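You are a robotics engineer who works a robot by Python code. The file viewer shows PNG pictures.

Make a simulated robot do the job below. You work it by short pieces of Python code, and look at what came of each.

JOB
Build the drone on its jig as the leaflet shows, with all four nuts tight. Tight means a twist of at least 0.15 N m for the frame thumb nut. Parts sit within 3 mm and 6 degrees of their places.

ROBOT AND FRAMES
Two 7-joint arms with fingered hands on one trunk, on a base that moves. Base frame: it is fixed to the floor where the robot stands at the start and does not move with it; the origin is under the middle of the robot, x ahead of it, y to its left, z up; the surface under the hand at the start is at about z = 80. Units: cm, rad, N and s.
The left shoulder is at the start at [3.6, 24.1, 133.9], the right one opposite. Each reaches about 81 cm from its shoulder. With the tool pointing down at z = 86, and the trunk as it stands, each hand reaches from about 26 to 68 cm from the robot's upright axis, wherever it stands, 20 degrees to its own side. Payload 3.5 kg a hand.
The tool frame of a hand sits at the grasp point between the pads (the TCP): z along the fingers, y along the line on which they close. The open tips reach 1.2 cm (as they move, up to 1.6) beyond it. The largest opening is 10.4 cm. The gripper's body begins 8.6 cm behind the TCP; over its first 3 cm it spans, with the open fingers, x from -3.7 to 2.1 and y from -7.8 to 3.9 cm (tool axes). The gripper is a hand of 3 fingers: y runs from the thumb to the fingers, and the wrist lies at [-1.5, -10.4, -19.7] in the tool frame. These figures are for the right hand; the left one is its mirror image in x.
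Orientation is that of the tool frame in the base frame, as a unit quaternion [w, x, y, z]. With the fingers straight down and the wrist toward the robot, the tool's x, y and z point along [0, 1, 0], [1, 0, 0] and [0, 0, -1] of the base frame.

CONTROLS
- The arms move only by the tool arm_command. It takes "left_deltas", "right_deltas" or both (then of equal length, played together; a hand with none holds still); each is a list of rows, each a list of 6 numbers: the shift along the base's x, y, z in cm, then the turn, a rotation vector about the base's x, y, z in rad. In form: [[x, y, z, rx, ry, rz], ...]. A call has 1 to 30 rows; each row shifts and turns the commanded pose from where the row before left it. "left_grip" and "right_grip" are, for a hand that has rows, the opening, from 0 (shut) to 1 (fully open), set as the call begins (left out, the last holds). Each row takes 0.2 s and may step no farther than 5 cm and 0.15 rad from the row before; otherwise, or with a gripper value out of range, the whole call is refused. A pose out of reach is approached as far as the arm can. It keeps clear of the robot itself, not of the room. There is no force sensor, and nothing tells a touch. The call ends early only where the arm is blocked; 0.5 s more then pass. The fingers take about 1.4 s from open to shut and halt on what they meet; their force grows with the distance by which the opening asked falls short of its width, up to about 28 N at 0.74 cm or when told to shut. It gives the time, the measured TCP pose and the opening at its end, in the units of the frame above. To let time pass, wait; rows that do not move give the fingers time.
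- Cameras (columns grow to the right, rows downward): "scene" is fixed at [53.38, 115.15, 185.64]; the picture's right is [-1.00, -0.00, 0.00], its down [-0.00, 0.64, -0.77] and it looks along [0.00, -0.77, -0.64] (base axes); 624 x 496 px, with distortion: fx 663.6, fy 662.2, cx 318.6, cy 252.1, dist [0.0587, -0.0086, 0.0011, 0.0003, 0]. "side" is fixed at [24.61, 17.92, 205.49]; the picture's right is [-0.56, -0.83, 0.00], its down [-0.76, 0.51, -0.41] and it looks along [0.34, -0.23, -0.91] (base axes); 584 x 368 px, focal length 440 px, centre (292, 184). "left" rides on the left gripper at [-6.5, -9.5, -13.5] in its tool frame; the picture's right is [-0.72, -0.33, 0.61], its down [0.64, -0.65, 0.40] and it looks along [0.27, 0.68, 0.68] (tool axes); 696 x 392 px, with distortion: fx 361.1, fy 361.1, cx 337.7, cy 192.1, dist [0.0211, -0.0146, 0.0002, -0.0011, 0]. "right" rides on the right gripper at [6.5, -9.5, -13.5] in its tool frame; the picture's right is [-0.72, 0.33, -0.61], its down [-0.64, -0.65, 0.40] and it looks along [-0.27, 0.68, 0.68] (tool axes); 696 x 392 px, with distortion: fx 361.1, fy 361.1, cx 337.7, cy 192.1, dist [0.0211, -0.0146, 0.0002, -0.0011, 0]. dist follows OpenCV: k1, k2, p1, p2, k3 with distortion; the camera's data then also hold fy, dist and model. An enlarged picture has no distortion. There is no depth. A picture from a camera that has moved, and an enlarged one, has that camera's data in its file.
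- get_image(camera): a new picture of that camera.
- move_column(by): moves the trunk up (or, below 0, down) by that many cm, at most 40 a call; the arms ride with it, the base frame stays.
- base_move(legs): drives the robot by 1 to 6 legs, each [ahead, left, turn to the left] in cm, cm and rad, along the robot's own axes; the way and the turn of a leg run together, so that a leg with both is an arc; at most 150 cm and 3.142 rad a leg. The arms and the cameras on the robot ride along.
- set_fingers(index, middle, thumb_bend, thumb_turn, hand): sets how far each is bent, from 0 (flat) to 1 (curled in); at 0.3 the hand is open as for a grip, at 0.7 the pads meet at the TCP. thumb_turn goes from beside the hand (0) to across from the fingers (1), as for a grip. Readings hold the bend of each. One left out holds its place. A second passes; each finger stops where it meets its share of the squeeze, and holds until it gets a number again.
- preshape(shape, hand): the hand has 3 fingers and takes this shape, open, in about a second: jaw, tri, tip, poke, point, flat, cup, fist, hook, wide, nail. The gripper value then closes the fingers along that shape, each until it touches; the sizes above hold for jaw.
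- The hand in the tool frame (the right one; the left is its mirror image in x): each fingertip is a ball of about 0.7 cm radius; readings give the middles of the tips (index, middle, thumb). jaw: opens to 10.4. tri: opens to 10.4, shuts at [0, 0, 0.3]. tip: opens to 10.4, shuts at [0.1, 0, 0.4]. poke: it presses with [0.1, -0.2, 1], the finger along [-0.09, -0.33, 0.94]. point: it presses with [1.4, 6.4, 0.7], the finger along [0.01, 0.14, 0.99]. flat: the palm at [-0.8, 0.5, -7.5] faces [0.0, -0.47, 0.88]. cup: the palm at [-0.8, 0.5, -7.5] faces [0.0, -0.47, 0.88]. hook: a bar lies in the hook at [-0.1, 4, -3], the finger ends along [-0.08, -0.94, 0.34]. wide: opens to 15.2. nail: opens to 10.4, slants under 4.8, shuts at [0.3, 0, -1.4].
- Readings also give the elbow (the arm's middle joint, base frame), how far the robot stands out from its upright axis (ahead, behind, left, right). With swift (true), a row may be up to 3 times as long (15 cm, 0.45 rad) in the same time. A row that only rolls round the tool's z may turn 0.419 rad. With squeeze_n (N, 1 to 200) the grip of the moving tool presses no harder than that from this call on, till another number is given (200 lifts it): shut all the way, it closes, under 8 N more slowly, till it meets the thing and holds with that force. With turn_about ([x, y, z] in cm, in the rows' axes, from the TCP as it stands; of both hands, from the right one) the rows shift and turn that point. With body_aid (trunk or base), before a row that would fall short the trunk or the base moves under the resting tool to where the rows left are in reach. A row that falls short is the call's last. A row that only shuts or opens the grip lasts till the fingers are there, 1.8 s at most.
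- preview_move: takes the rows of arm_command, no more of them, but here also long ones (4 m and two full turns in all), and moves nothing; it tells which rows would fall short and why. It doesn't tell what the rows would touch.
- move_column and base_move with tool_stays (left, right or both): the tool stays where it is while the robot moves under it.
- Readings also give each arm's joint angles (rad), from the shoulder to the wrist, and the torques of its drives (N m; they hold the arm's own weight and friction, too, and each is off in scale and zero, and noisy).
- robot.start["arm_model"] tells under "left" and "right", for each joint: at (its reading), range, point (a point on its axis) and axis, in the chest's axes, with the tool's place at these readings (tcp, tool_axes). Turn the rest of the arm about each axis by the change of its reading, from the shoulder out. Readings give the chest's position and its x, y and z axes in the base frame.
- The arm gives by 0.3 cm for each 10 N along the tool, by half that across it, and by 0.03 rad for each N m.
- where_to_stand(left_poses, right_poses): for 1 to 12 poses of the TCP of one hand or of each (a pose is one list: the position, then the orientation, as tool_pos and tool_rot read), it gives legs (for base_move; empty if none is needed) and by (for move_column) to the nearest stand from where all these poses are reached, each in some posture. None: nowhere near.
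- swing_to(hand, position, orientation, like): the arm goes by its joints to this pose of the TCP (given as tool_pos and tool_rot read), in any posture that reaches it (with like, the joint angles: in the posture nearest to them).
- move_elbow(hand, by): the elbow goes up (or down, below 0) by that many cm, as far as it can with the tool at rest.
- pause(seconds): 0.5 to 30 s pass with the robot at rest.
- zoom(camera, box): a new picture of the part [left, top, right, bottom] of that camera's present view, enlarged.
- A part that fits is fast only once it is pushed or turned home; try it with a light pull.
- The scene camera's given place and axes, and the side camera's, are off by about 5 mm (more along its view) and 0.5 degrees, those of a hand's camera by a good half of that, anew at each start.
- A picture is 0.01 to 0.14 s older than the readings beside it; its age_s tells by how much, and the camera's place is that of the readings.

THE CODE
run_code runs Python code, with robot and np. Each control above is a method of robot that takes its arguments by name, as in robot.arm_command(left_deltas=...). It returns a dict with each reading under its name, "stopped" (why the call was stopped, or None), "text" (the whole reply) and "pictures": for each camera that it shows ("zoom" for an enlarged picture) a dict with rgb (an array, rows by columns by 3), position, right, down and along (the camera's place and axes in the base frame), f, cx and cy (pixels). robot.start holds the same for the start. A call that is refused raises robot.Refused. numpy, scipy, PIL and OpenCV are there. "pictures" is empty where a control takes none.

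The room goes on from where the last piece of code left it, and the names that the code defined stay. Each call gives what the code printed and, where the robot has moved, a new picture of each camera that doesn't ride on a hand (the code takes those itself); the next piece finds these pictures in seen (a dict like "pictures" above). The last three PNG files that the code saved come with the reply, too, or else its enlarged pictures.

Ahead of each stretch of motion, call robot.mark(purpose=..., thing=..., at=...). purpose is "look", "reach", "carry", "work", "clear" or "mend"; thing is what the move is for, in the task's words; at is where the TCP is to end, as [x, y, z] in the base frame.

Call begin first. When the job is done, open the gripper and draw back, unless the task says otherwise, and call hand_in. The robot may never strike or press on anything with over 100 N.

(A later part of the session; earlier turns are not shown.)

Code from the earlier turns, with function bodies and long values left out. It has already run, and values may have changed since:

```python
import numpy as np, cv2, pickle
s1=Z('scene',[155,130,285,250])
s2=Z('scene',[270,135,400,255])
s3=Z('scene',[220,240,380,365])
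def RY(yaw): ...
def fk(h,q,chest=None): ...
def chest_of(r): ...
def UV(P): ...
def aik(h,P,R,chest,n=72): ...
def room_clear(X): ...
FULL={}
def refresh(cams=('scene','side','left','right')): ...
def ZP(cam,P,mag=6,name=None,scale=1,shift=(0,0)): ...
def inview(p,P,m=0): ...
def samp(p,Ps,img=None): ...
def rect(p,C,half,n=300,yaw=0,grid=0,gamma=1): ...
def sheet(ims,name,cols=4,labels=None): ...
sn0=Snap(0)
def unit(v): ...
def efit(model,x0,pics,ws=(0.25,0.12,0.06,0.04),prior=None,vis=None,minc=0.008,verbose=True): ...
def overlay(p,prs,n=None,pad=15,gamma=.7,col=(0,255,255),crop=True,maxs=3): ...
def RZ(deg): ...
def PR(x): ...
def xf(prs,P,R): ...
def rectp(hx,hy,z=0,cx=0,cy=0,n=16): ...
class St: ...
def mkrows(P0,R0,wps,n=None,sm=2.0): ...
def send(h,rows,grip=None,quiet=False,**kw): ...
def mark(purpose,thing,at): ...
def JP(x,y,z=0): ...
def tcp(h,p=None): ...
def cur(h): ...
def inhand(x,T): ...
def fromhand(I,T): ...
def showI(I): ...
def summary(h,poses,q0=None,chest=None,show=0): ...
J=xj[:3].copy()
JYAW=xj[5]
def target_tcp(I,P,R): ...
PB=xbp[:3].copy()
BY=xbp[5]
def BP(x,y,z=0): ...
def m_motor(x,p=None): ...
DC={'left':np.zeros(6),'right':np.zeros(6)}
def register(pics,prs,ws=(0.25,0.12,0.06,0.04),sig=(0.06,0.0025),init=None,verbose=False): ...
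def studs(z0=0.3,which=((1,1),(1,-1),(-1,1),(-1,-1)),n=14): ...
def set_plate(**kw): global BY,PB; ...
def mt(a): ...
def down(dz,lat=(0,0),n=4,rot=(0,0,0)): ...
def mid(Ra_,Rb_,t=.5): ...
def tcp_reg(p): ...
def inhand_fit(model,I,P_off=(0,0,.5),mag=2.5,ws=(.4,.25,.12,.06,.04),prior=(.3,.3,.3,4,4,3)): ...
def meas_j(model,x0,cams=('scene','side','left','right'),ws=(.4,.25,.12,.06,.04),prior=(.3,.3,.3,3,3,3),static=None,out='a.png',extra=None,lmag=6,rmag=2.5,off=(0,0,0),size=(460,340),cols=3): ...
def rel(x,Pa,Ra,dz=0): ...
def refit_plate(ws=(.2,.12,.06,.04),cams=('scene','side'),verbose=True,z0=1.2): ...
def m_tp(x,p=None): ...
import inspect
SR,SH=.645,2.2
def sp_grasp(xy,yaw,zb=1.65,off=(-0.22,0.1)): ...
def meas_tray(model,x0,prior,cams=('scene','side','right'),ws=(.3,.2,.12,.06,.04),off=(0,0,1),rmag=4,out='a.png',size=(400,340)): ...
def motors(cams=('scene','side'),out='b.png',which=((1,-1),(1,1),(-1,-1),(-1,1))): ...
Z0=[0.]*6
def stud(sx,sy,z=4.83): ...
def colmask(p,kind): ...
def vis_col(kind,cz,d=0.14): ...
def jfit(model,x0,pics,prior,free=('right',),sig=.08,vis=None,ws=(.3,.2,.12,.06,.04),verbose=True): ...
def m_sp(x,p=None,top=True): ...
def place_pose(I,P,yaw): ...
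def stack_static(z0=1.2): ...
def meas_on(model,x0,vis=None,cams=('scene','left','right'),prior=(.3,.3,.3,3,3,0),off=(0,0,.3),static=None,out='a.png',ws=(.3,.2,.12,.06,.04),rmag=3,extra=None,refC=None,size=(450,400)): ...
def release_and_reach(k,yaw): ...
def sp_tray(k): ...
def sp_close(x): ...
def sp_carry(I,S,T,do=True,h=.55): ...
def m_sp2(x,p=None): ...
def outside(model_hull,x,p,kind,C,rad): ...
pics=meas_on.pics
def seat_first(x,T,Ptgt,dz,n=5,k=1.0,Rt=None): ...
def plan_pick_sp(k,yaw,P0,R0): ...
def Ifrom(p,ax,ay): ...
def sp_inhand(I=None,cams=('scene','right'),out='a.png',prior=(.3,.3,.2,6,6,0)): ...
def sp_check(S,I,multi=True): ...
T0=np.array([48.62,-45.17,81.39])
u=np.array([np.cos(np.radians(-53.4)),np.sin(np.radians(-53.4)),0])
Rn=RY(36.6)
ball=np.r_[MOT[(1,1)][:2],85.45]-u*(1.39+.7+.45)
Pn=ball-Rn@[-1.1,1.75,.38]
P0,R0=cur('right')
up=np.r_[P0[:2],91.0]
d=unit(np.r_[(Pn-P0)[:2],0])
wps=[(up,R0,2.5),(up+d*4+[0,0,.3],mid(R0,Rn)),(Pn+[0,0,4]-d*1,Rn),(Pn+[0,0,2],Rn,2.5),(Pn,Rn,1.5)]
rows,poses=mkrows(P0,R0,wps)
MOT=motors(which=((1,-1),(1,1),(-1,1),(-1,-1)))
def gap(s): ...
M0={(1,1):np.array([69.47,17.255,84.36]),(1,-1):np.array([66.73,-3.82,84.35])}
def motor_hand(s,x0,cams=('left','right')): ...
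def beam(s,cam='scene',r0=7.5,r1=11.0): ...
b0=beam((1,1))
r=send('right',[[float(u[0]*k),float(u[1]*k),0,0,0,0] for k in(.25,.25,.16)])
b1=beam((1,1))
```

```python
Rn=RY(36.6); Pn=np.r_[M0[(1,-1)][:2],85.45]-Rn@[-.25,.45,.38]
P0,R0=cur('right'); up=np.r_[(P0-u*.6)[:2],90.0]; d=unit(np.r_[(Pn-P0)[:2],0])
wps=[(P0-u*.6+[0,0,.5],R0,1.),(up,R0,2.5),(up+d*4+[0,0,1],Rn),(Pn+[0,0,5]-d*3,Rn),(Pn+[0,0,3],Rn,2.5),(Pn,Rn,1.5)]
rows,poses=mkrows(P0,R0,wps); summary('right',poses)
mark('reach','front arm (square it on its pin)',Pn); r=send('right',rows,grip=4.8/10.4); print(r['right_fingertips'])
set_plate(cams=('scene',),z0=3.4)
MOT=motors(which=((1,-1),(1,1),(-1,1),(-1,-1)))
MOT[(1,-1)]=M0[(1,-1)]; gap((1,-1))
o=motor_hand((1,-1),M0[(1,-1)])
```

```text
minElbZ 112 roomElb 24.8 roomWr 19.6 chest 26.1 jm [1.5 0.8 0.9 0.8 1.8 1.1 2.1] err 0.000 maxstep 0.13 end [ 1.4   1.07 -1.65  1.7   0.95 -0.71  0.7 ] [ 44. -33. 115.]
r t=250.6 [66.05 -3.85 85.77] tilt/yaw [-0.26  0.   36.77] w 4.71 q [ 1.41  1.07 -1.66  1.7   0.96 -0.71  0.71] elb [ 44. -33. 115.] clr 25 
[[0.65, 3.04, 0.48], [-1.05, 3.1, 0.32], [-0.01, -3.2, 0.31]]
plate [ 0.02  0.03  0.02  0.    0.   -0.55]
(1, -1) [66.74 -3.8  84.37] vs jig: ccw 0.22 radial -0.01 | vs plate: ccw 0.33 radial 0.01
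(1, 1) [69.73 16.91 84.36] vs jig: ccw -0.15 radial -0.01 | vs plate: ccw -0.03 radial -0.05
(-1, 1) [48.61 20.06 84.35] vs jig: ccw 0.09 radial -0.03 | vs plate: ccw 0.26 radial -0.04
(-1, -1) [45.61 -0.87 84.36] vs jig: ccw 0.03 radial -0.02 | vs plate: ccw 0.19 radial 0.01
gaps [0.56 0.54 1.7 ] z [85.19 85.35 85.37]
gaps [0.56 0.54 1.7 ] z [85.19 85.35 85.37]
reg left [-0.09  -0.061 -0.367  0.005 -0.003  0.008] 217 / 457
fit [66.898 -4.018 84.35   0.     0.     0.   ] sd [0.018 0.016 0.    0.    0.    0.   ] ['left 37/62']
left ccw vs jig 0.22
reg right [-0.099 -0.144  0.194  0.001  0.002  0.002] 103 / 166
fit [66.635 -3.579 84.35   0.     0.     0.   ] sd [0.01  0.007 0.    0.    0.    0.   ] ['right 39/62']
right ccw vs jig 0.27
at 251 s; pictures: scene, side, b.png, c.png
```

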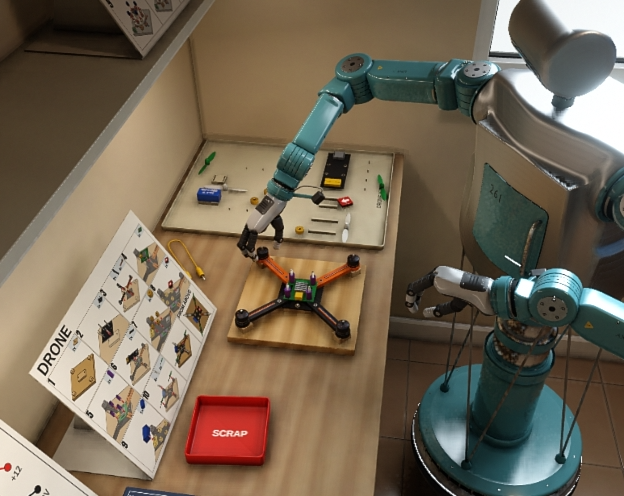

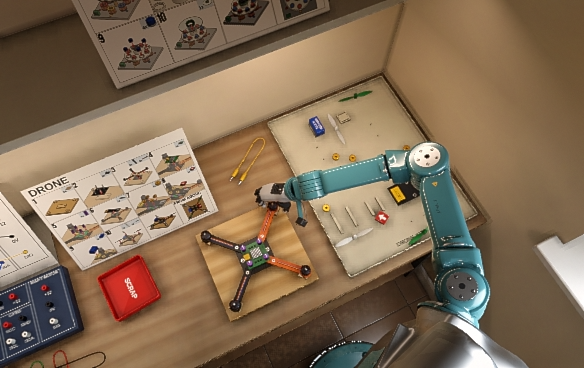

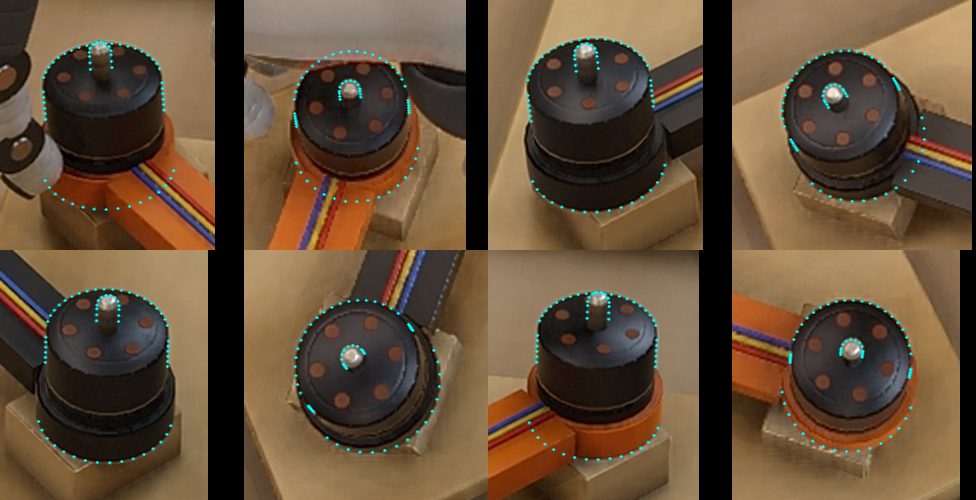

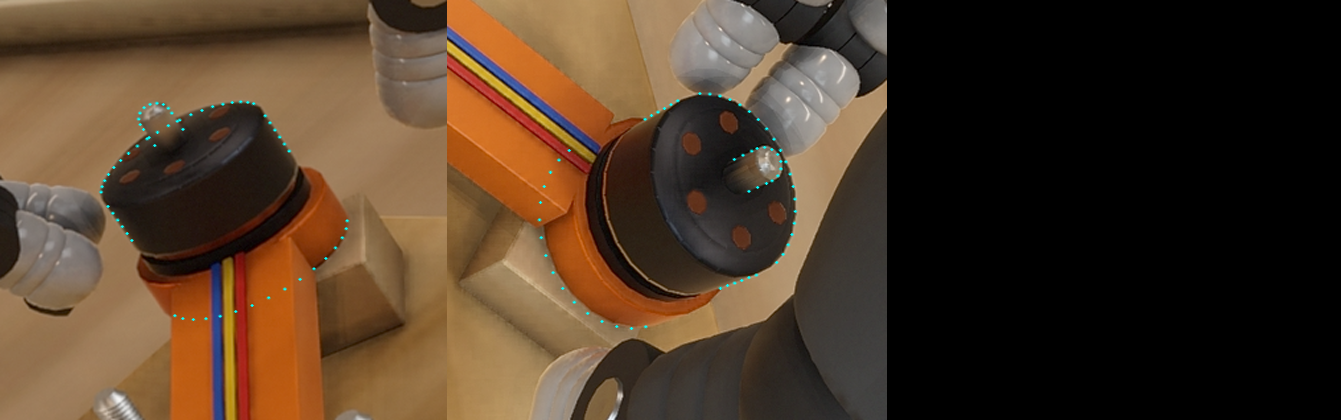

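```python
v=-Rn[:,1]; mark('work','front arm (square it on its pin)',cur('right')[0]+v*.78)
r=send('right',[[float(v[0]*k),float(v[1]*k),0,0,0,0] for k in(.33,.28,.17)])
MOT=motors(which=((1,-1),(1,1),(-1,1),(-1,-1)))
refresh(('scene','side')); p1=ZP('side',T0,6); p2=ZP('scene',T0,6)
sheet([rect(p1,T0,10,600,-8.4,1),rect(p2,T0,10,600,-8.4,1)],'a.png',2)
sheet([p1['rgb'],p2['rgb']],'c.png',2)
```

```text
r t=251.4 [65.7  -4.33 85.77] tilt/yaw [-0.26  0.   36.77] w 4.71 q [ 1.4   1.09 -1.66  1.73  0.94 -0.71  0.72] elb [ 44. -34. 115.] clr 24 
(1, -1) [66.67 -3.89 84.36] vs jig: ccw 0.12 radial 0.03 | vs plate: ccw 0.23 radial 0.04
(1, 1) [69.73 16.92 84.36] vs jig: ccw -0.15 radial -0.01 | vs plate: ccw -0.03 radial -0.05
(-1, 1) [48.61 20.06 84.35] vs jig: ccw 0.09 radial -0.03 | vs plate: ccw 0.26 radial -0.04
(-1, -1) [45.61 -0.87 84.36] vs jig: ccw 0.03 radial -0.02 | vs plate: ccw 0.19 radial 0.01
at 251 s; pictures: scene, side, b.png, a.png, c.png
```

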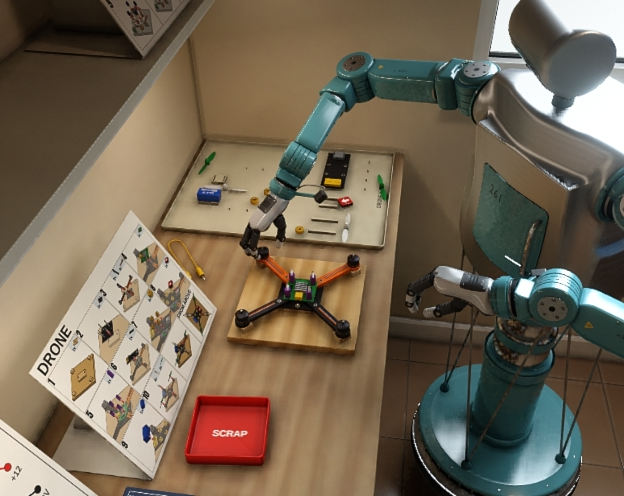

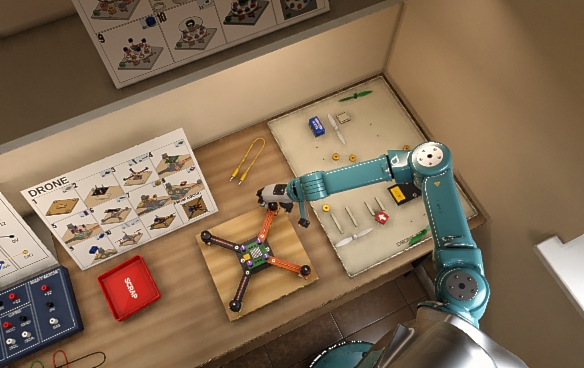

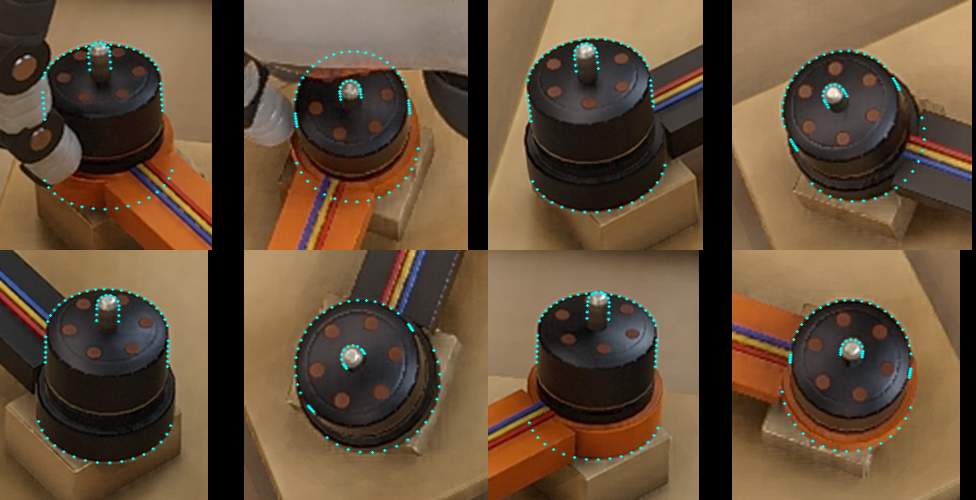

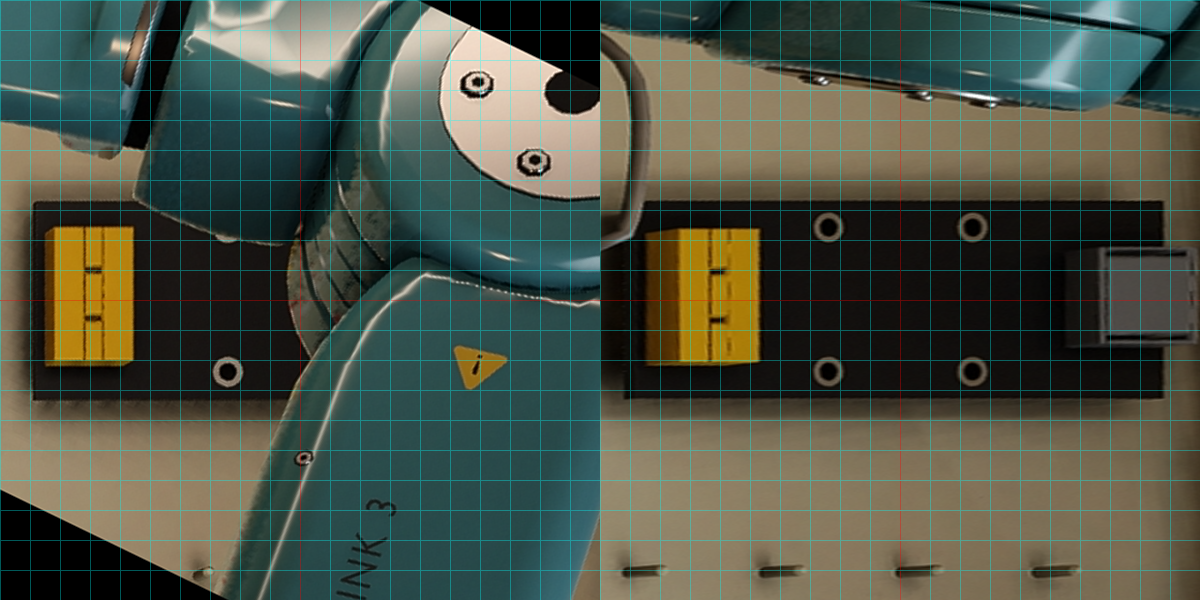

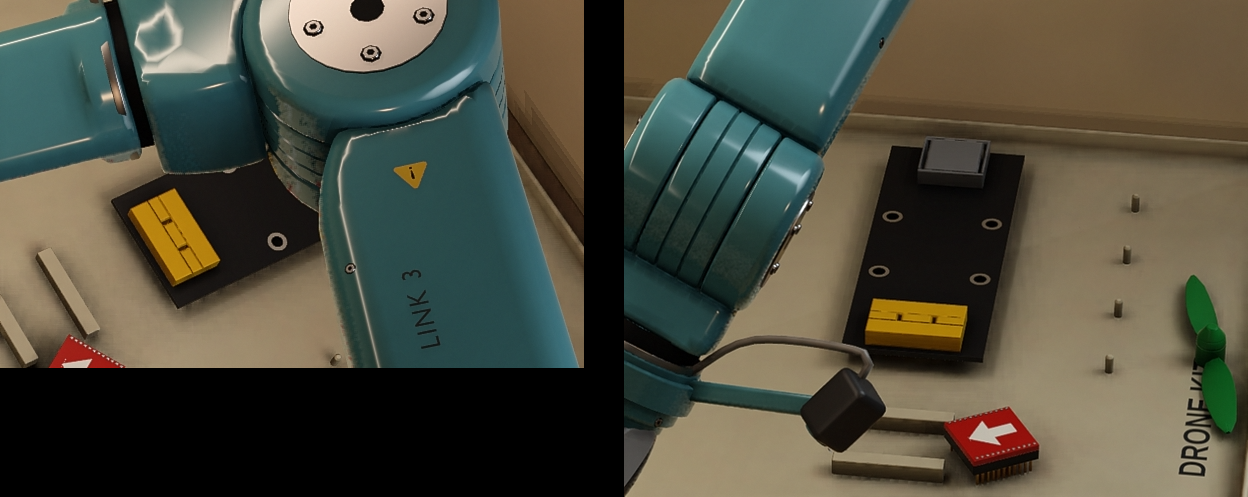

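```python
r=send('right',[[float(v[0]*k),float(v[1]*k),0,0,0,0] for k in(.17,)])
MOT=motors(which=((1,-1),))
print(TD)
refresh(('scene','side')); pics=[ZP('scene',T0,6),ZP('side',T0,6)]
for sn in (sn0,s1,s2,s3):
    try: pics+=[p for p in sn.pics['side'] if inview(p,T0,60)][:1]
    except Exception as e: print(e)
print(len(pics))
xt=efit(m_tp,np.r_[T0,0,0,-8.4,3.3,-8.75,8.9,2.25,5.9,8.45,1.0,1.65,-8.7,-5.5,.75],pics,ws=(.25,.12,.06,.04),prior=[.2,.2,.1,0,0,1]+[.1,.2,.2,.2,.3,.3,.2,.2,.3,.3,.2])
sheet([overlay(p,m_tp(xt),(450,450)) for p in pics],'a.png',3)
```

```text
r t=252.0 [65.49 -4.42 85.95] tilt/yaw [-0.26  0.   36.77] w 4.71 q [ 1.4   1.1  -1.66  1.74  0.94 -0.71  0.72] elb [ 44. -34. 115.] clr 25 
(1, -1) [66.55 -4.   84.34] vs jig: ccw -0.05 radial 0.04 | vs plate: ccw 0.06 radial 0.06
Traceback (most recent call last):
  File "code142", line 3, in <module>
    print(TD)
          ^^
NameError: name 'TD' is not defined
at 252 s; pictures: scene, side, b.png
```

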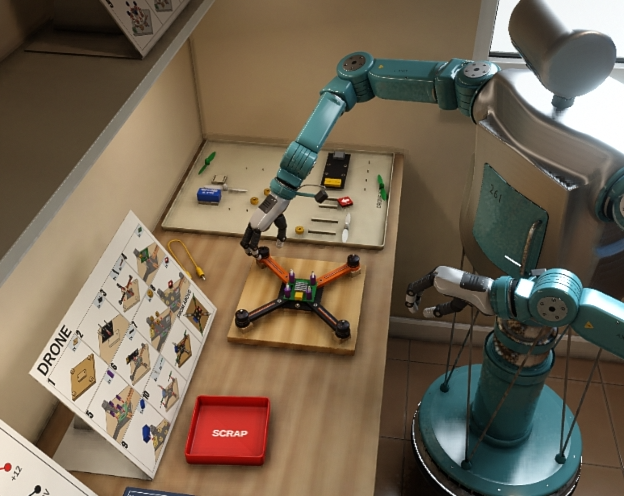

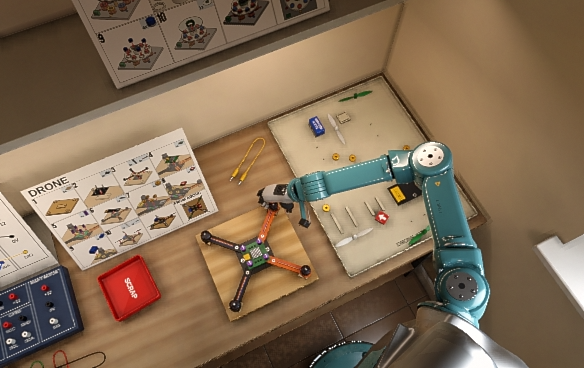

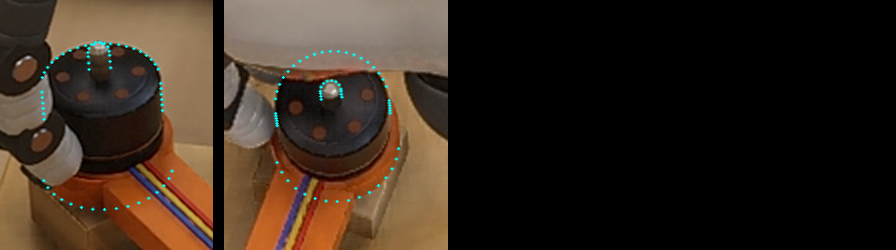

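```python
refresh(('scene','side')); pics=[ZP('scene',T0,6),ZP('side',T0,6)]
for sn in (sn0,):
    try: pics+=[p for p in sn.pics['side'] if inview(p,T0,60)][:1]
    except Exception as e: print(e)
print(len(pics))
xt=efit(m_tp,np.r_[T0,0,0,-8.4,3.3,-8.75,8.9,2.25,5.9,8.45,1.0,1.65,-8.7,-5.5,.75],pics,ws=(.25,.12,.06,.04),prior=[.2,.2,.1,0,0,1]+[.1,.2,.2,.2,.3,.3,.2,.2,.3,.3,.2])
sheet([overlay(p,m_tp(xt),(450,450)) for p in pics],'a.png',3)
TD=list(xt[6:])
Ptp,Rtp=PR(xt)
Rg=RY(xt[5]); Pg=Ptp+Rtp@[0,.35,-.17]-Rg@[-.15,0,.37]
P0,R0=cur('right'); up=np.r_[(P0-v*.8)[:2],90.5]; d=unit(np.r_[(Pg-P0)[:2],0])
wps=[(P0-v*.8+[0,0,.6],R0,1.),(up,R0,2.5),(up+d*4+[0,0,.5],mid(R0,Rg,.2)),(P0*.5+Pg*.5+[0,0,7],Rg),(Pg+[0,0,6]-d*3,Rg),(Pg+[0,0,2.2],Rg,2.5)]
rows,poses=mkrows(P0,R0,wps); s=summary('right',poses,show=2); print(Pg)
```

```text
3
fit [ 48.623 -45.168  81.404   0.      0.     -8.383   3.299  -8.774   8.903   2.208   5.89    8.511   0.795   1.616  -8.656  -5.384   0.779] sd [0.004 0.009 0.01  0.    0.    0.039 0.008 0.02  0.009 0.007 0.017 0.016 0.02  0.009 0.033 0.024 0.024] ['scene 225/256', 'side 116/256', 'side 203/256']
minElbZ 115 roomElb 7.6 roomWr 13.1 chest 30.5 jm [1.5 0.4 0.5 0.2 1.9 1.  1.6] err 0.000 maxstep 0.14 end [ 1.36  2.12 -2.04  1.96  0.51 -0.32  1.26] [ 19. -47. 123.]
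[[ 65.5  -4.4  86.    1.4   1.1  -1.7   1.7   0.9  -0.7   0.7  43.9 -34.1 115.    0. ]
 [ 66.   -4.1  88.7   1.5   1.1  -1.6   1.8   1.   -0.8   0.7  44.  -34.2 115.9   0. ]
 [ 64.5  -7.7  90.9   1.5   1.2  -1.6   1.9   0.9  -0.9   0.9  41.8 -37.2 117.    0. ]
 [ 61.6 -14.2  90.9   1.4   1.4  -1.6   2.1   0.8  -1.    1.1  37.7 -41.1 117.9   0. ]
 [ 58.7 -20.7  90.8   1.4   1.6  -1.6   2.2   0.7  -1.    1.4  33.2 -44.1 119.2   0. ]
 [ 55.8 -27.6  90.2   1.4   1.8  -1.7   2.3   0.6  -1.    1.4  27.7 -46.4 121.1   0. ]
 [ 52.8 -34.8  88.9   1.3   2.   -1.8   2.2   0.6  -0.7   1.3  22.  -47.3 123.4   0. ]
 [ 50.  -41.4  87.2   1.3   2.1  -1.9   2.1   0.6  -0.4   1.2  18.9 -47.2 124.9   0. ]
 [ 48.8 -44.3  84.3   1.3   2.1  -2.    2.    0.5  -0.3   1.3  18.5 -47.4 123.6   0. ]]
[ 48.696 -44.674  81.604]
at 252 s; pictures: a.png
```

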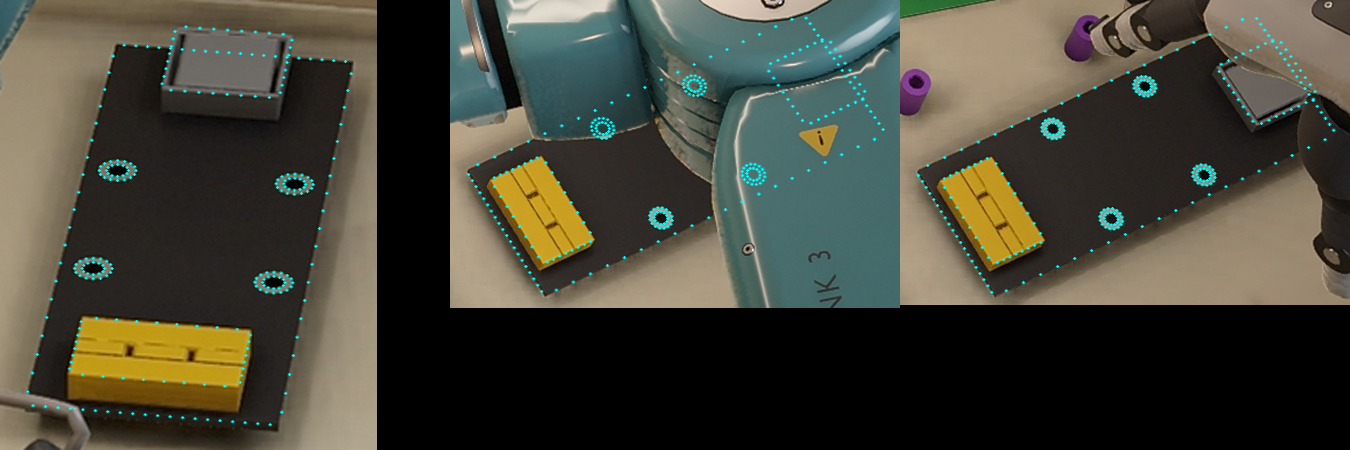

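```python
ch=chest_of(St.r); q=s[-1,:7]
f=fk('right',q,ch); print([np.round(a,2) for a in f[2]]); print(len(f), [np.round(a,2) for a in f[3]] if len(f)>3 else None)
qs,E,dd=aik('right',Pg,Rg,ch)
for qq,e in list(zip(qs,E))[::2]:
    if np.abs(qq-q).max()<1.2: print(qq.round(2),e.round(0),room_clear(e).round(1))
print(UV(s[-1,7:10]))
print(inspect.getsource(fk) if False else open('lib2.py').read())
```

```text
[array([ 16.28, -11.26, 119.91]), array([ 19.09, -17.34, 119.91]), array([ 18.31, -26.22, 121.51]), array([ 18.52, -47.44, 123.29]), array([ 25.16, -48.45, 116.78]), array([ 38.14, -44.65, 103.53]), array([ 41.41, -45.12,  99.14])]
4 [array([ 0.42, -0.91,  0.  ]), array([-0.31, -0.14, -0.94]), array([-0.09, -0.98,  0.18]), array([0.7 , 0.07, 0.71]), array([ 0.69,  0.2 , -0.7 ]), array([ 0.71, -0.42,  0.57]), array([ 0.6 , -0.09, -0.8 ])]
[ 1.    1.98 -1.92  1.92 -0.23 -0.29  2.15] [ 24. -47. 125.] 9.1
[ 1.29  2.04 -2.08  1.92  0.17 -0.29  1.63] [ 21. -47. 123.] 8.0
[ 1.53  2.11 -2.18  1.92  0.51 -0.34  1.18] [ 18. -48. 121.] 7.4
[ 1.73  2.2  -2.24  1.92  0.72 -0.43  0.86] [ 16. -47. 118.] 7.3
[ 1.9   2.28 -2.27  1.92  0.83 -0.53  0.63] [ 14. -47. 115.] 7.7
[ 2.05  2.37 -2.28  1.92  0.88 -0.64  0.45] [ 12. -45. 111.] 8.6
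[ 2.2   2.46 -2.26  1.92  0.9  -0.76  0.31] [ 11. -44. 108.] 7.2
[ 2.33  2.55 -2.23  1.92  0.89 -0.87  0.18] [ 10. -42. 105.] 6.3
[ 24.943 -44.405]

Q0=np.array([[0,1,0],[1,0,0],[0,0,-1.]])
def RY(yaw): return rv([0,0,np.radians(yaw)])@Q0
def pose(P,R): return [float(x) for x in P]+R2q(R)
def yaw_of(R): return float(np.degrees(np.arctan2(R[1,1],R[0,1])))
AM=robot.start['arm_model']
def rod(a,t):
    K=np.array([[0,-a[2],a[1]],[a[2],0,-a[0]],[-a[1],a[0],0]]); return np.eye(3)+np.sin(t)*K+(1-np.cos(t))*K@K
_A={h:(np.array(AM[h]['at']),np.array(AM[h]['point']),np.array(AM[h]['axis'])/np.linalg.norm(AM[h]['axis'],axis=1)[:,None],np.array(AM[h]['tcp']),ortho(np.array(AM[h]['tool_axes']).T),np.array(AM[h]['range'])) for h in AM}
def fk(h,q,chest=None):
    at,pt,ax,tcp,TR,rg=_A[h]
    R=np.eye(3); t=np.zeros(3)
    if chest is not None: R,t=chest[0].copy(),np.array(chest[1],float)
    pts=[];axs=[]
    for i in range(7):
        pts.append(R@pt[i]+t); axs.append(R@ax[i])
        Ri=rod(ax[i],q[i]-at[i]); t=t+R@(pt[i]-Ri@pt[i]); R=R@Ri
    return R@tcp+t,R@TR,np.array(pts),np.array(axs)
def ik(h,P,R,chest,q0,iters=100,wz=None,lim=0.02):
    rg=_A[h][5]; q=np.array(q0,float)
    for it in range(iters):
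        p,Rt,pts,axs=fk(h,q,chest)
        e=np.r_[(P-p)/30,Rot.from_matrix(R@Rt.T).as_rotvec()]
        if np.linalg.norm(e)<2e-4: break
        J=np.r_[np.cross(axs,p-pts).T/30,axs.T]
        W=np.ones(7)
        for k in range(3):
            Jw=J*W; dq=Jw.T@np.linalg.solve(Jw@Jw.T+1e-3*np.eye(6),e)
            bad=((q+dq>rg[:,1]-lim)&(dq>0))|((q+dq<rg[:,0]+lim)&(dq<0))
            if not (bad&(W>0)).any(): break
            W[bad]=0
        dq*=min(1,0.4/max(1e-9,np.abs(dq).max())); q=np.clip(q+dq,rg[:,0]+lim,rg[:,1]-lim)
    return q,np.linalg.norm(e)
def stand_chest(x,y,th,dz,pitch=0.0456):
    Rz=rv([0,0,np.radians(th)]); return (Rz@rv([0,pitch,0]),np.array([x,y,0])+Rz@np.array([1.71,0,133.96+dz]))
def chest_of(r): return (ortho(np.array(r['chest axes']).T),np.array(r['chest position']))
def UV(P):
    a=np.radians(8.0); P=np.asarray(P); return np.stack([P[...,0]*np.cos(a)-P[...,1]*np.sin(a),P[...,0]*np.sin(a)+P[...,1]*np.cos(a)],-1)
at 252 s; pictures: none, as the robot has not moved
```

```python
wps=[(P0-v*.8+[0,0,.6],R0,1.),(up,R0,2.5),(up+d*4+[0,0,.5],mid(R0,Rg,.2)),(P0*.5+Pg*.5+[0,0,7],Rg),(Pg+[0,0,6]-d*3,Rg),(Pg+[0,0,3],Rg,3),(Pg+[0,0,.8],Rg,1.5)]
rows,poses=mkrows(P0,R0,wps); s=summary('right',poses)
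mark('reach','top plate',Pg); r=send('right',rows,grip=8.2/10.4); print(r['right_fingertips'])
def tp_inhand(x0,out='a.png',prior=(.3,.3,.3,2,2,2),cams=('scene','side'),ws=(.35,.2,.12,.06,.04)):
    refresh(cams+('right',)); T=tcp('right',FULL['right']); P,R=PR(x0)
    pr=[ZP('right',P+R@[0,y,0],2) for y in(5,0)]; pf=[ZP(c,P,6) for c in cams]
    xr=efit(m_tp,x0,pr,ws=ws,prior=list(prior)); xw=efit(m_tp,x0,pf,ws=ws,prior=list(prior))
    tips=np.array(St.r['right_fingertips']); 
    for nm,xx,TT in(('hand',xr,T),('fixed',xw,cur('right'))):
        P,R=PR(xx); print(nm,'tips in plate frame',((tips@TT[1].T+TT[0]-P)@R).round(2).tolist())
    sheet([overlay(p,m_tp(xr),(500,400)) for p in pr[:1]]+[overlay(p,m_tp(xw),(500,400),pad=40) for p in pf],out,3); return xr,xw,T
xr,xw,T=tp_inhand(xt[:6],prior=(.3,.3,.3,.3,.3,1))
```

```text
minElbZ 115 roomElb 7.5 roomWr 13.1 chest 30.5 jm [1.5 0.4 0.4 0.2 1.9 1.  1.6] err 0.000 maxstep 0.14 end [ 1.43  2.1  -2.12  1.93  0.46 -0.32  1.28] [ 19. -48. 122.]
r t=256.2 [ 48.76 -44.48  82.55] tilt/yaw [ 0.15 -0.17 -8.28] w 8.14 q [ 1.45  2.11 -2.12  1.93  0.49 -0.32  1.24] elb [ 18. -47. 122.] clr 8 
[[0.65, 4.79, 0.45], [-1.13, 4.79, 0.28], [0.04, -4.89, 0.35]]
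fit [ 48.586 -45.201  81.287  -0.028  -0.081  -8.387] sd [0.008 0.005 0.011 0.081 0.1   0.055] ['right 138/256', 'right 111/256']
fit [ 48.625 -45.171  81.402  -0.017  -0.047  -8.384] sd [0.004 0.009 0.009 0.051 0.127 0.046] ['scene 218/256', 'side 157/256']
hand tips in plate frame [[4.83, 1.32, 0.73], [4.84, -0.46, 0.89], [-4.85, 0.67, 0.8]]
fixed tips in plate frame [[4.8, 1.28, 0.62], [4.8, -0.5, 0.78], [-4.88, 0.64, 0.69]]
at 256 s; pictures: scene, side, a.png
```

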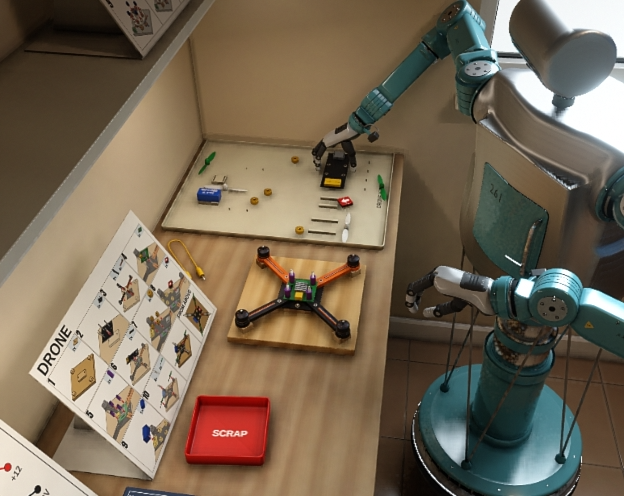

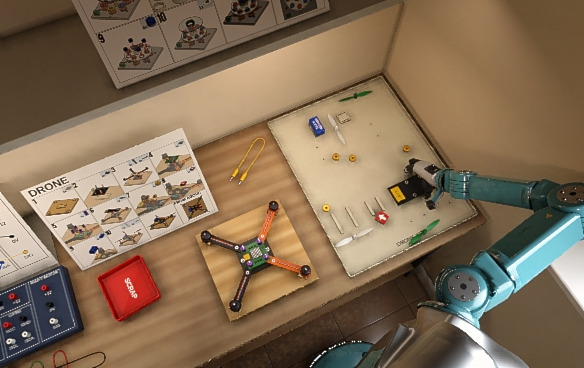

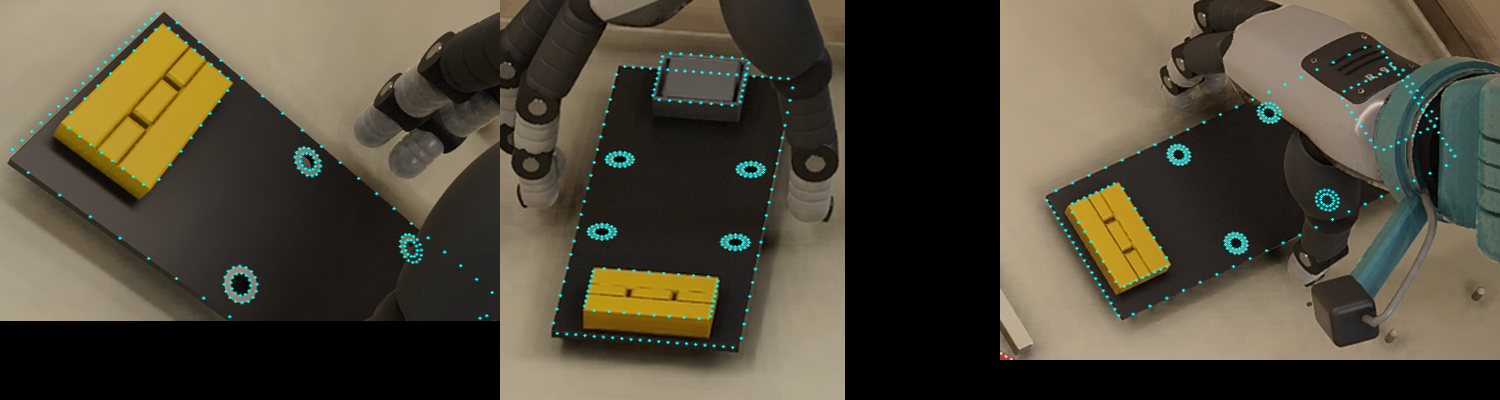

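```python
TD[2]=8.76
r=down(.97,(Rtp@[0,-.1,0])[:2],3)
xr,xw,T=tp_inhand(xt[:6],prior=(.3,.3,.3,.3,.3,1))
```

```text
r t=257.0 [ 48.69 -44.57  81.6 ] tilt/yaw [ 0.06 -0.25 -8.92] w 8.14 q [ 1.5   2.1  -2.17  1.92  0.46 -0.33  1.26] elb [ 18. -47. 121.] clr 8 
fit [ 48.527 -45.167  81.459   0.063   0.089  -8.396] sd [0.013 0.009 0.019 0.128 0.114 0.072] ['right 121/256', 'right 100/256']
fit [ 48.627 -45.16   81.408  -0.02   -0.045  -8.371] sd [0.004 0.011 0.011 0.06  0.136 0.048] ['scene 197/256', 'side 145/256']
hand tips in plate frame [[4.89, 1.15, -0.23], [4.88, -0.63, -0.07], [-4.79, 0.61, -0.2]]
fixed tips in plate frame [[4.8, 1.13, -0.19], [4.78, -0.66, -0.03], [-4.89, 0.59, -0.14]]
at 257 s; pictures: scene, side, a.png
```

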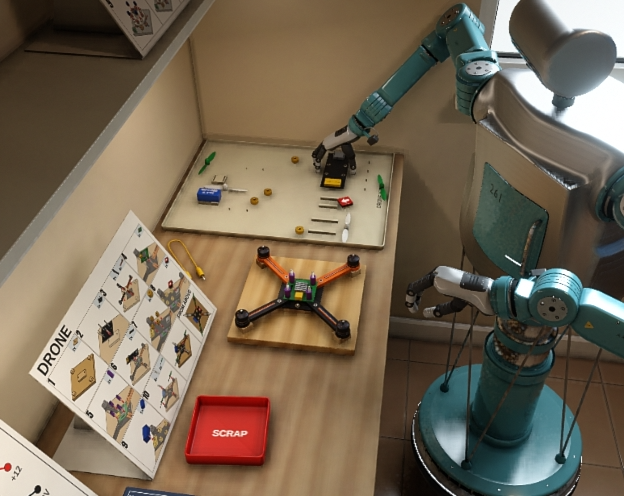

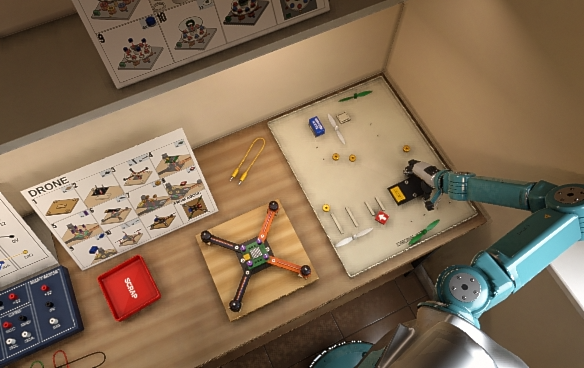

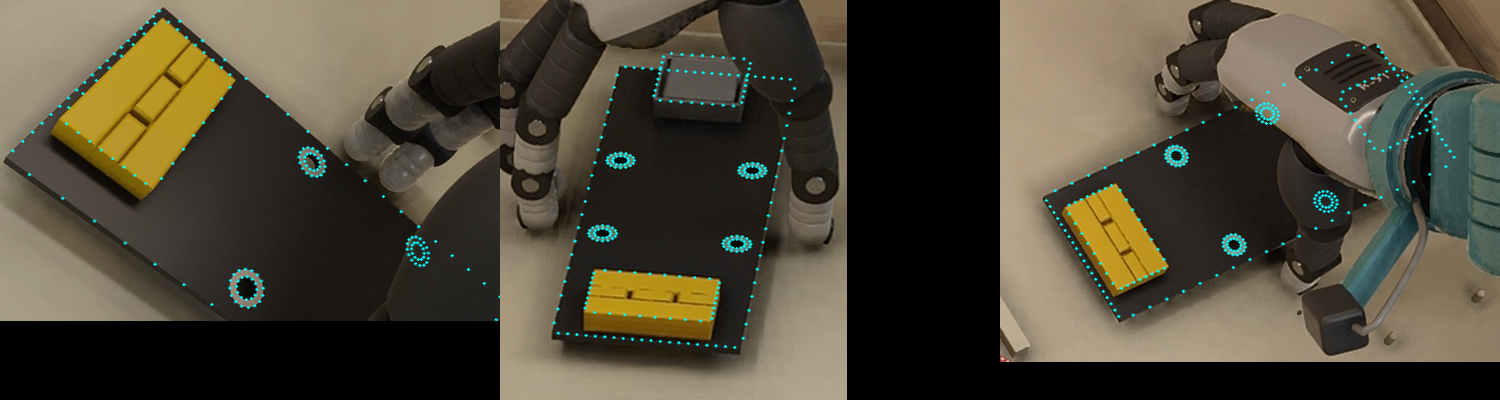

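```python
r=send('right',[Z0]*4,grip=0,squeeze_n=9); print(r['right_fingertips'])
xr,xw,T=tp_inhand(xt[:6])
```

```text
r t=259.1 [ 48.84 -44.55  81.69] tilt/yaw [ 0.06 -0.25 -8.76] w 5.99 q [ 1.5   2.1  -2.17  1.91  0.46 -0.33  1.26] elb [ 18. -47. 121.] clr 8 
[[0.67, 3.65, 0.37], [-1.11, 3.61, 0.23], [0.02, -4.03, 0.28]]
fit [ 48.512 -45.12   81.358   0.036   0.403  -8.238] sd [0.013 0.009 0.018 0.124 0.117 0.07 ] ['right 124/256', 'right 98/256']
fit [ 48.595 -45.124  81.419   0.026   0.131  -8.18 ] sd [0.005 0.011 0.011 0.063 0.142 0.048] ['scene 201/256', 'side 151/256']
hand tips in plate frame [[3.89, 1.14, -0.18], [3.83, -0.64, -0.04], [-3.8, 0.57, -0.17]]
fixed tips in plate frame [[3.8, 1.13, -0.26], [3.74, -0.65, -0.12], [-3.88, 0.56, -0.21]]
at 259 s; pictures: scene, side, a.png
```

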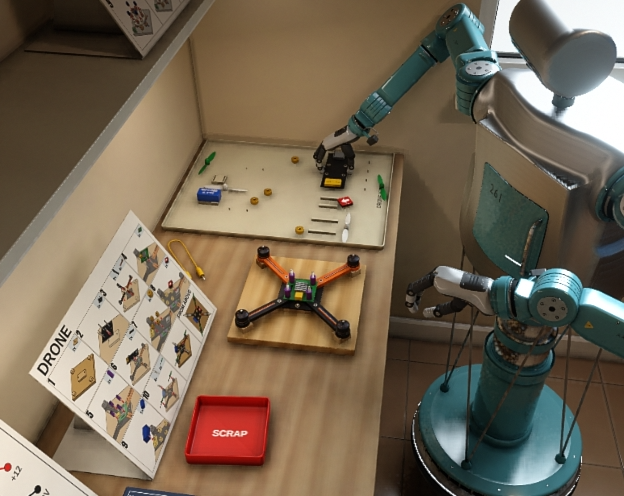

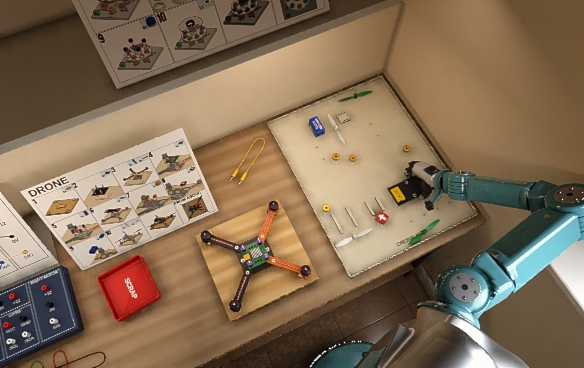

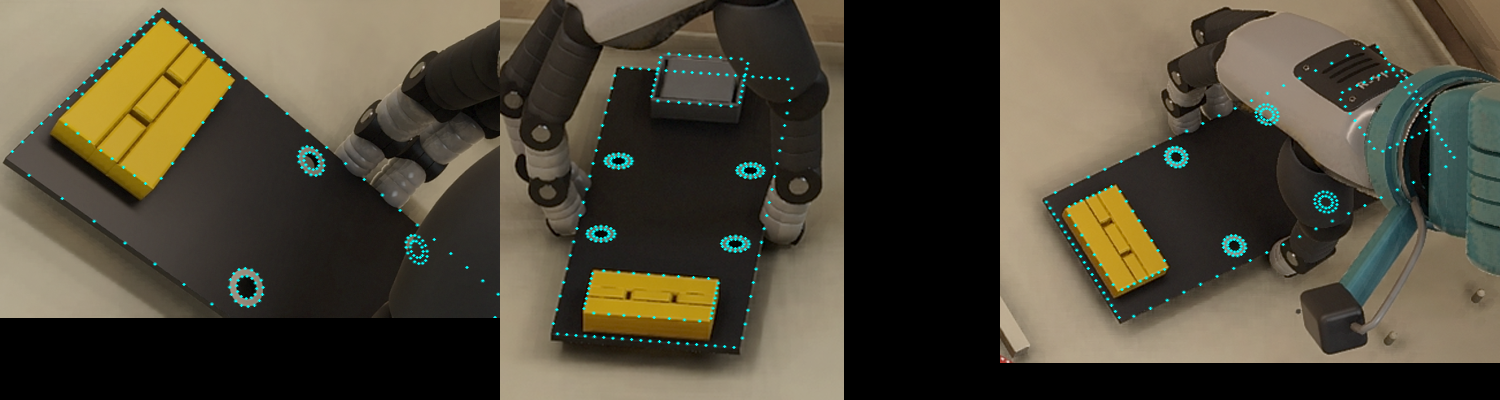

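```python
I=inhand(xr,T); mark('carry','top plate',PB+[0,0,3.9])
r=down(-1.3,(0,0),3); print(r['right_fingertips'])
xr,xw,T=tp_inhand(fromhand(I,tcp('right')),prior=(.3,.3,.3,3,3,2)); I2=inhand(xr,T); print(showI(I).round(2),showI(I2).round(2))
```

```text
r t=260.1 [ 48.79 -44.75  82.84] tilt/yaw [ 0.06 -0.25 -8.76] w 5.99 q [ 1.44  2.11 -2.11  1.94  0.5  -0.33  1.24] elb [ 18. -48. 122.] clr 7 
[[0.67, 3.65, 0.37], [-1.11, 3.61, 0.23], [0.02, -4.03, 0.28]]
fit [ 48.45  -45.184  82.612  -1.191   0.747  -8.209] sd [0.011 0.008 0.016 0.104 0.109 0.065] ['right 124/256', 'right 103/256']
fit [ 48.527 -45.221  82.606  -1.344   0.53   -8.182] sd [0.004 0.01  0.01  0.075 0.144 0.048] ['scene 190/256', 'side 155/256']
hand tips in plate frame [[3.89, 1.14, -0.14], [3.83, -0.64, -0.05], [-3.8, 0.56, -0.17]]
fixed tips in plate frame [[3.8, 1.17, -0.14], [3.74, -0.62, -0.06], [-3.88, 0.59, -0.14]]
[-0.51 -0.22  0.15 -0.22  0.61  0.57] [-0.5  -0.22  0.15 -1.63  0.77  0.54]
at 260 s; pictures: scene, side, a.png
```

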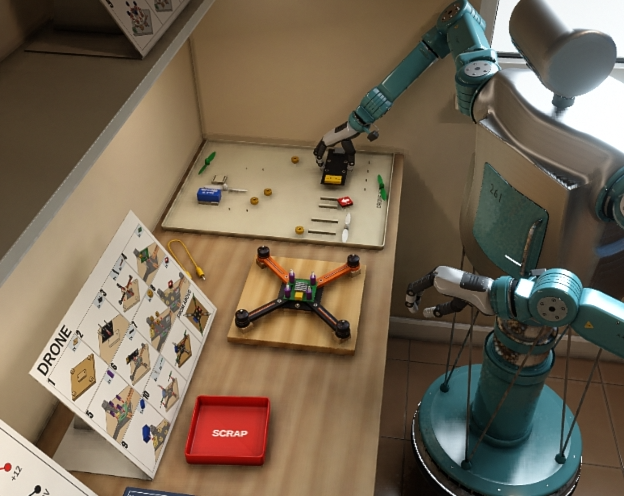

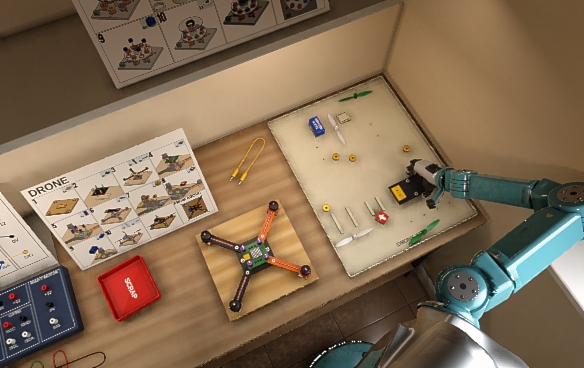

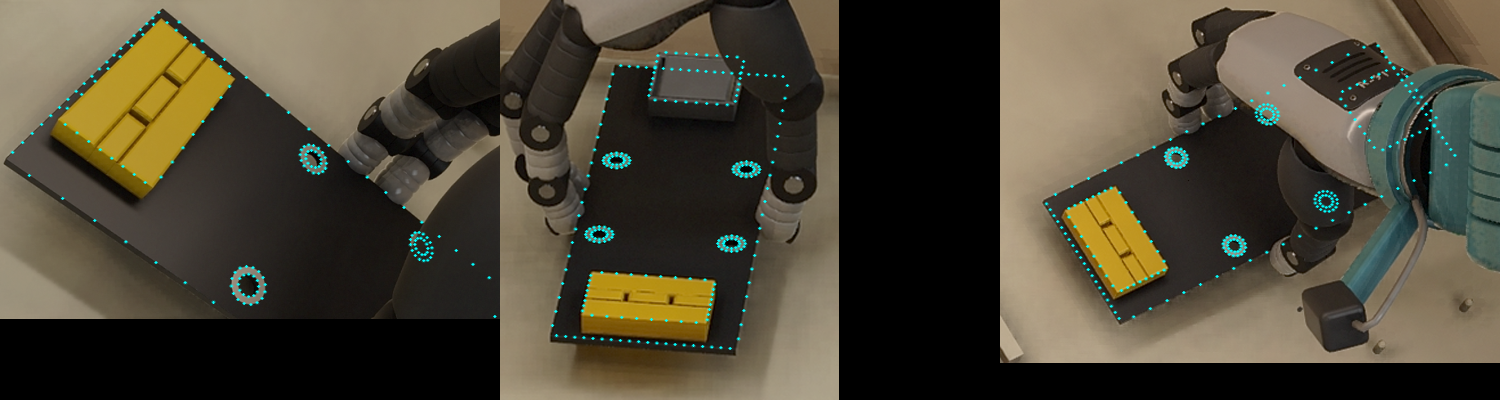

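```python
I=I2; Pt,Rt=target_tcp(I,np.r_[PB[:2],89.3],RZ(BY)); d=unit(np.r_[(Pt-T[0])[:2],0])
wps=[(T[0]+d*1+[0,0,3],T[1],2.),(T[0]+d*14+[0,0,8.5],mid(T[1],Rt),3.3),(Pt-d*5+[0,0,2.3],Rt,3.3),(Pt+[0,0,1]-d*.4,Rt,2.3),(Pt,Rt,1)]
rows,poses=mkrows(T[0],T[1],wps,None,2.5); summary('right',poses); print(len(rows))
r=send('right',rows); print(r['right_fingertips'])
def tp_static(): return studs(3.4)+[('cyl',BP(2.4*a,2.4*b,1.3),BP(2.4*a,2.4*b,3.1),SR,6) for a in(1,-1) for b in(1,-1)]+xf(rectp(4.8,4.8),PB,RZ(BY))
def tp_check(I,prior=(.3,.3,.3,3,3,2)):
    xr,xw,T=tp_inhand(fromhand(I,tcp('right')),prior=prior,out='b.png'); I=inhand(xr,T); print('in hand',showI(I).round(2))
    rel(xw,np.r_[PB[:2],88.29+.3],RZ(BY)); P,R=PR(xw)
    print('holes',[((P+R@[2.4*a,2.4*b,-.3]-stud(a,b))).round(2).tolist() for a,b in((1,1),(1,-1),(-1,1),(-1,-1))])
    ims=[overlay(p,m_tp(xw)[4:12]+studs(3.4),(600,450),pad=40) for p in(ZP('scene',PB+[0,0,4.5]),ZP('left',PB+[0,0,4.5],6),ZP('right',PB+[0,0,4.8],2.2))]
    sheet(ims,'a.png',3); return xr,xw,T,I
xr,xw,T,I=tp_check(I)
```

```text
minElbZ 114 roomElb 7.5 roomWr 13.1 chest 20.9 jm [1.4 0.4 0.5 0.1 2.1 0.4 1.1] err 0.000 maxstep 0.13 end [ 1.49  0.58 -1.68  1.85  0.71 -1.62  1.95] [ 49. -19. 114.]
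23
r t=265.2 [57.78  8.67 89.53] tilt/yaw [ 1.3  -1.   -9.08] w 6.01 q [ 1.48  0.58 -1.65  1.86  0.7  -1.64  1.93] elb [ 49. -19. 114.] clr 28 
[[0.67, 3.65, 0.37], [-1.01, 3.63, 0.43], [0.02, -4.03, 0.28]]
fit [57.536  8.253 89.266  2.24  -0.768 -8.519] sd [0.014 0.01  0.021 0.12  0.125 0.069] ['right 122/256', 'right 97/256']
fit [57.538  8.152 89.284  2.168 -0.941 -8.62 ] sd [0.004 0.007 0.009 0.069 0.126 0.045] ['scene 193/256', 'side 135/256']
hand tips in plate frame [[3.87, 1.14, -0.16], [3.84, -0.54, -0.2], [-3.82, 0.55, -0.13]]
fixed tips in plate frame [[3.85, 1.25, -0.2], [3.82, -0.43, -0.23], [-3.84, 0.64, -0.14]]
in hand [-0.5  -0.21  0.19  0.8   0.5   0.41]
off [-0.09   0.025] height 0.69 tilt x,y, yaw [ 2.17 -0.94  0.28]
holes [[-0.1, 0.05, 0.82], [-0.07, 0.05, 0.62], [-0.1, 0.03, 0.76], [-0.07, 0.03, 0.57]]
at 265 s; pictures: scene, side, b.png, a.png
```

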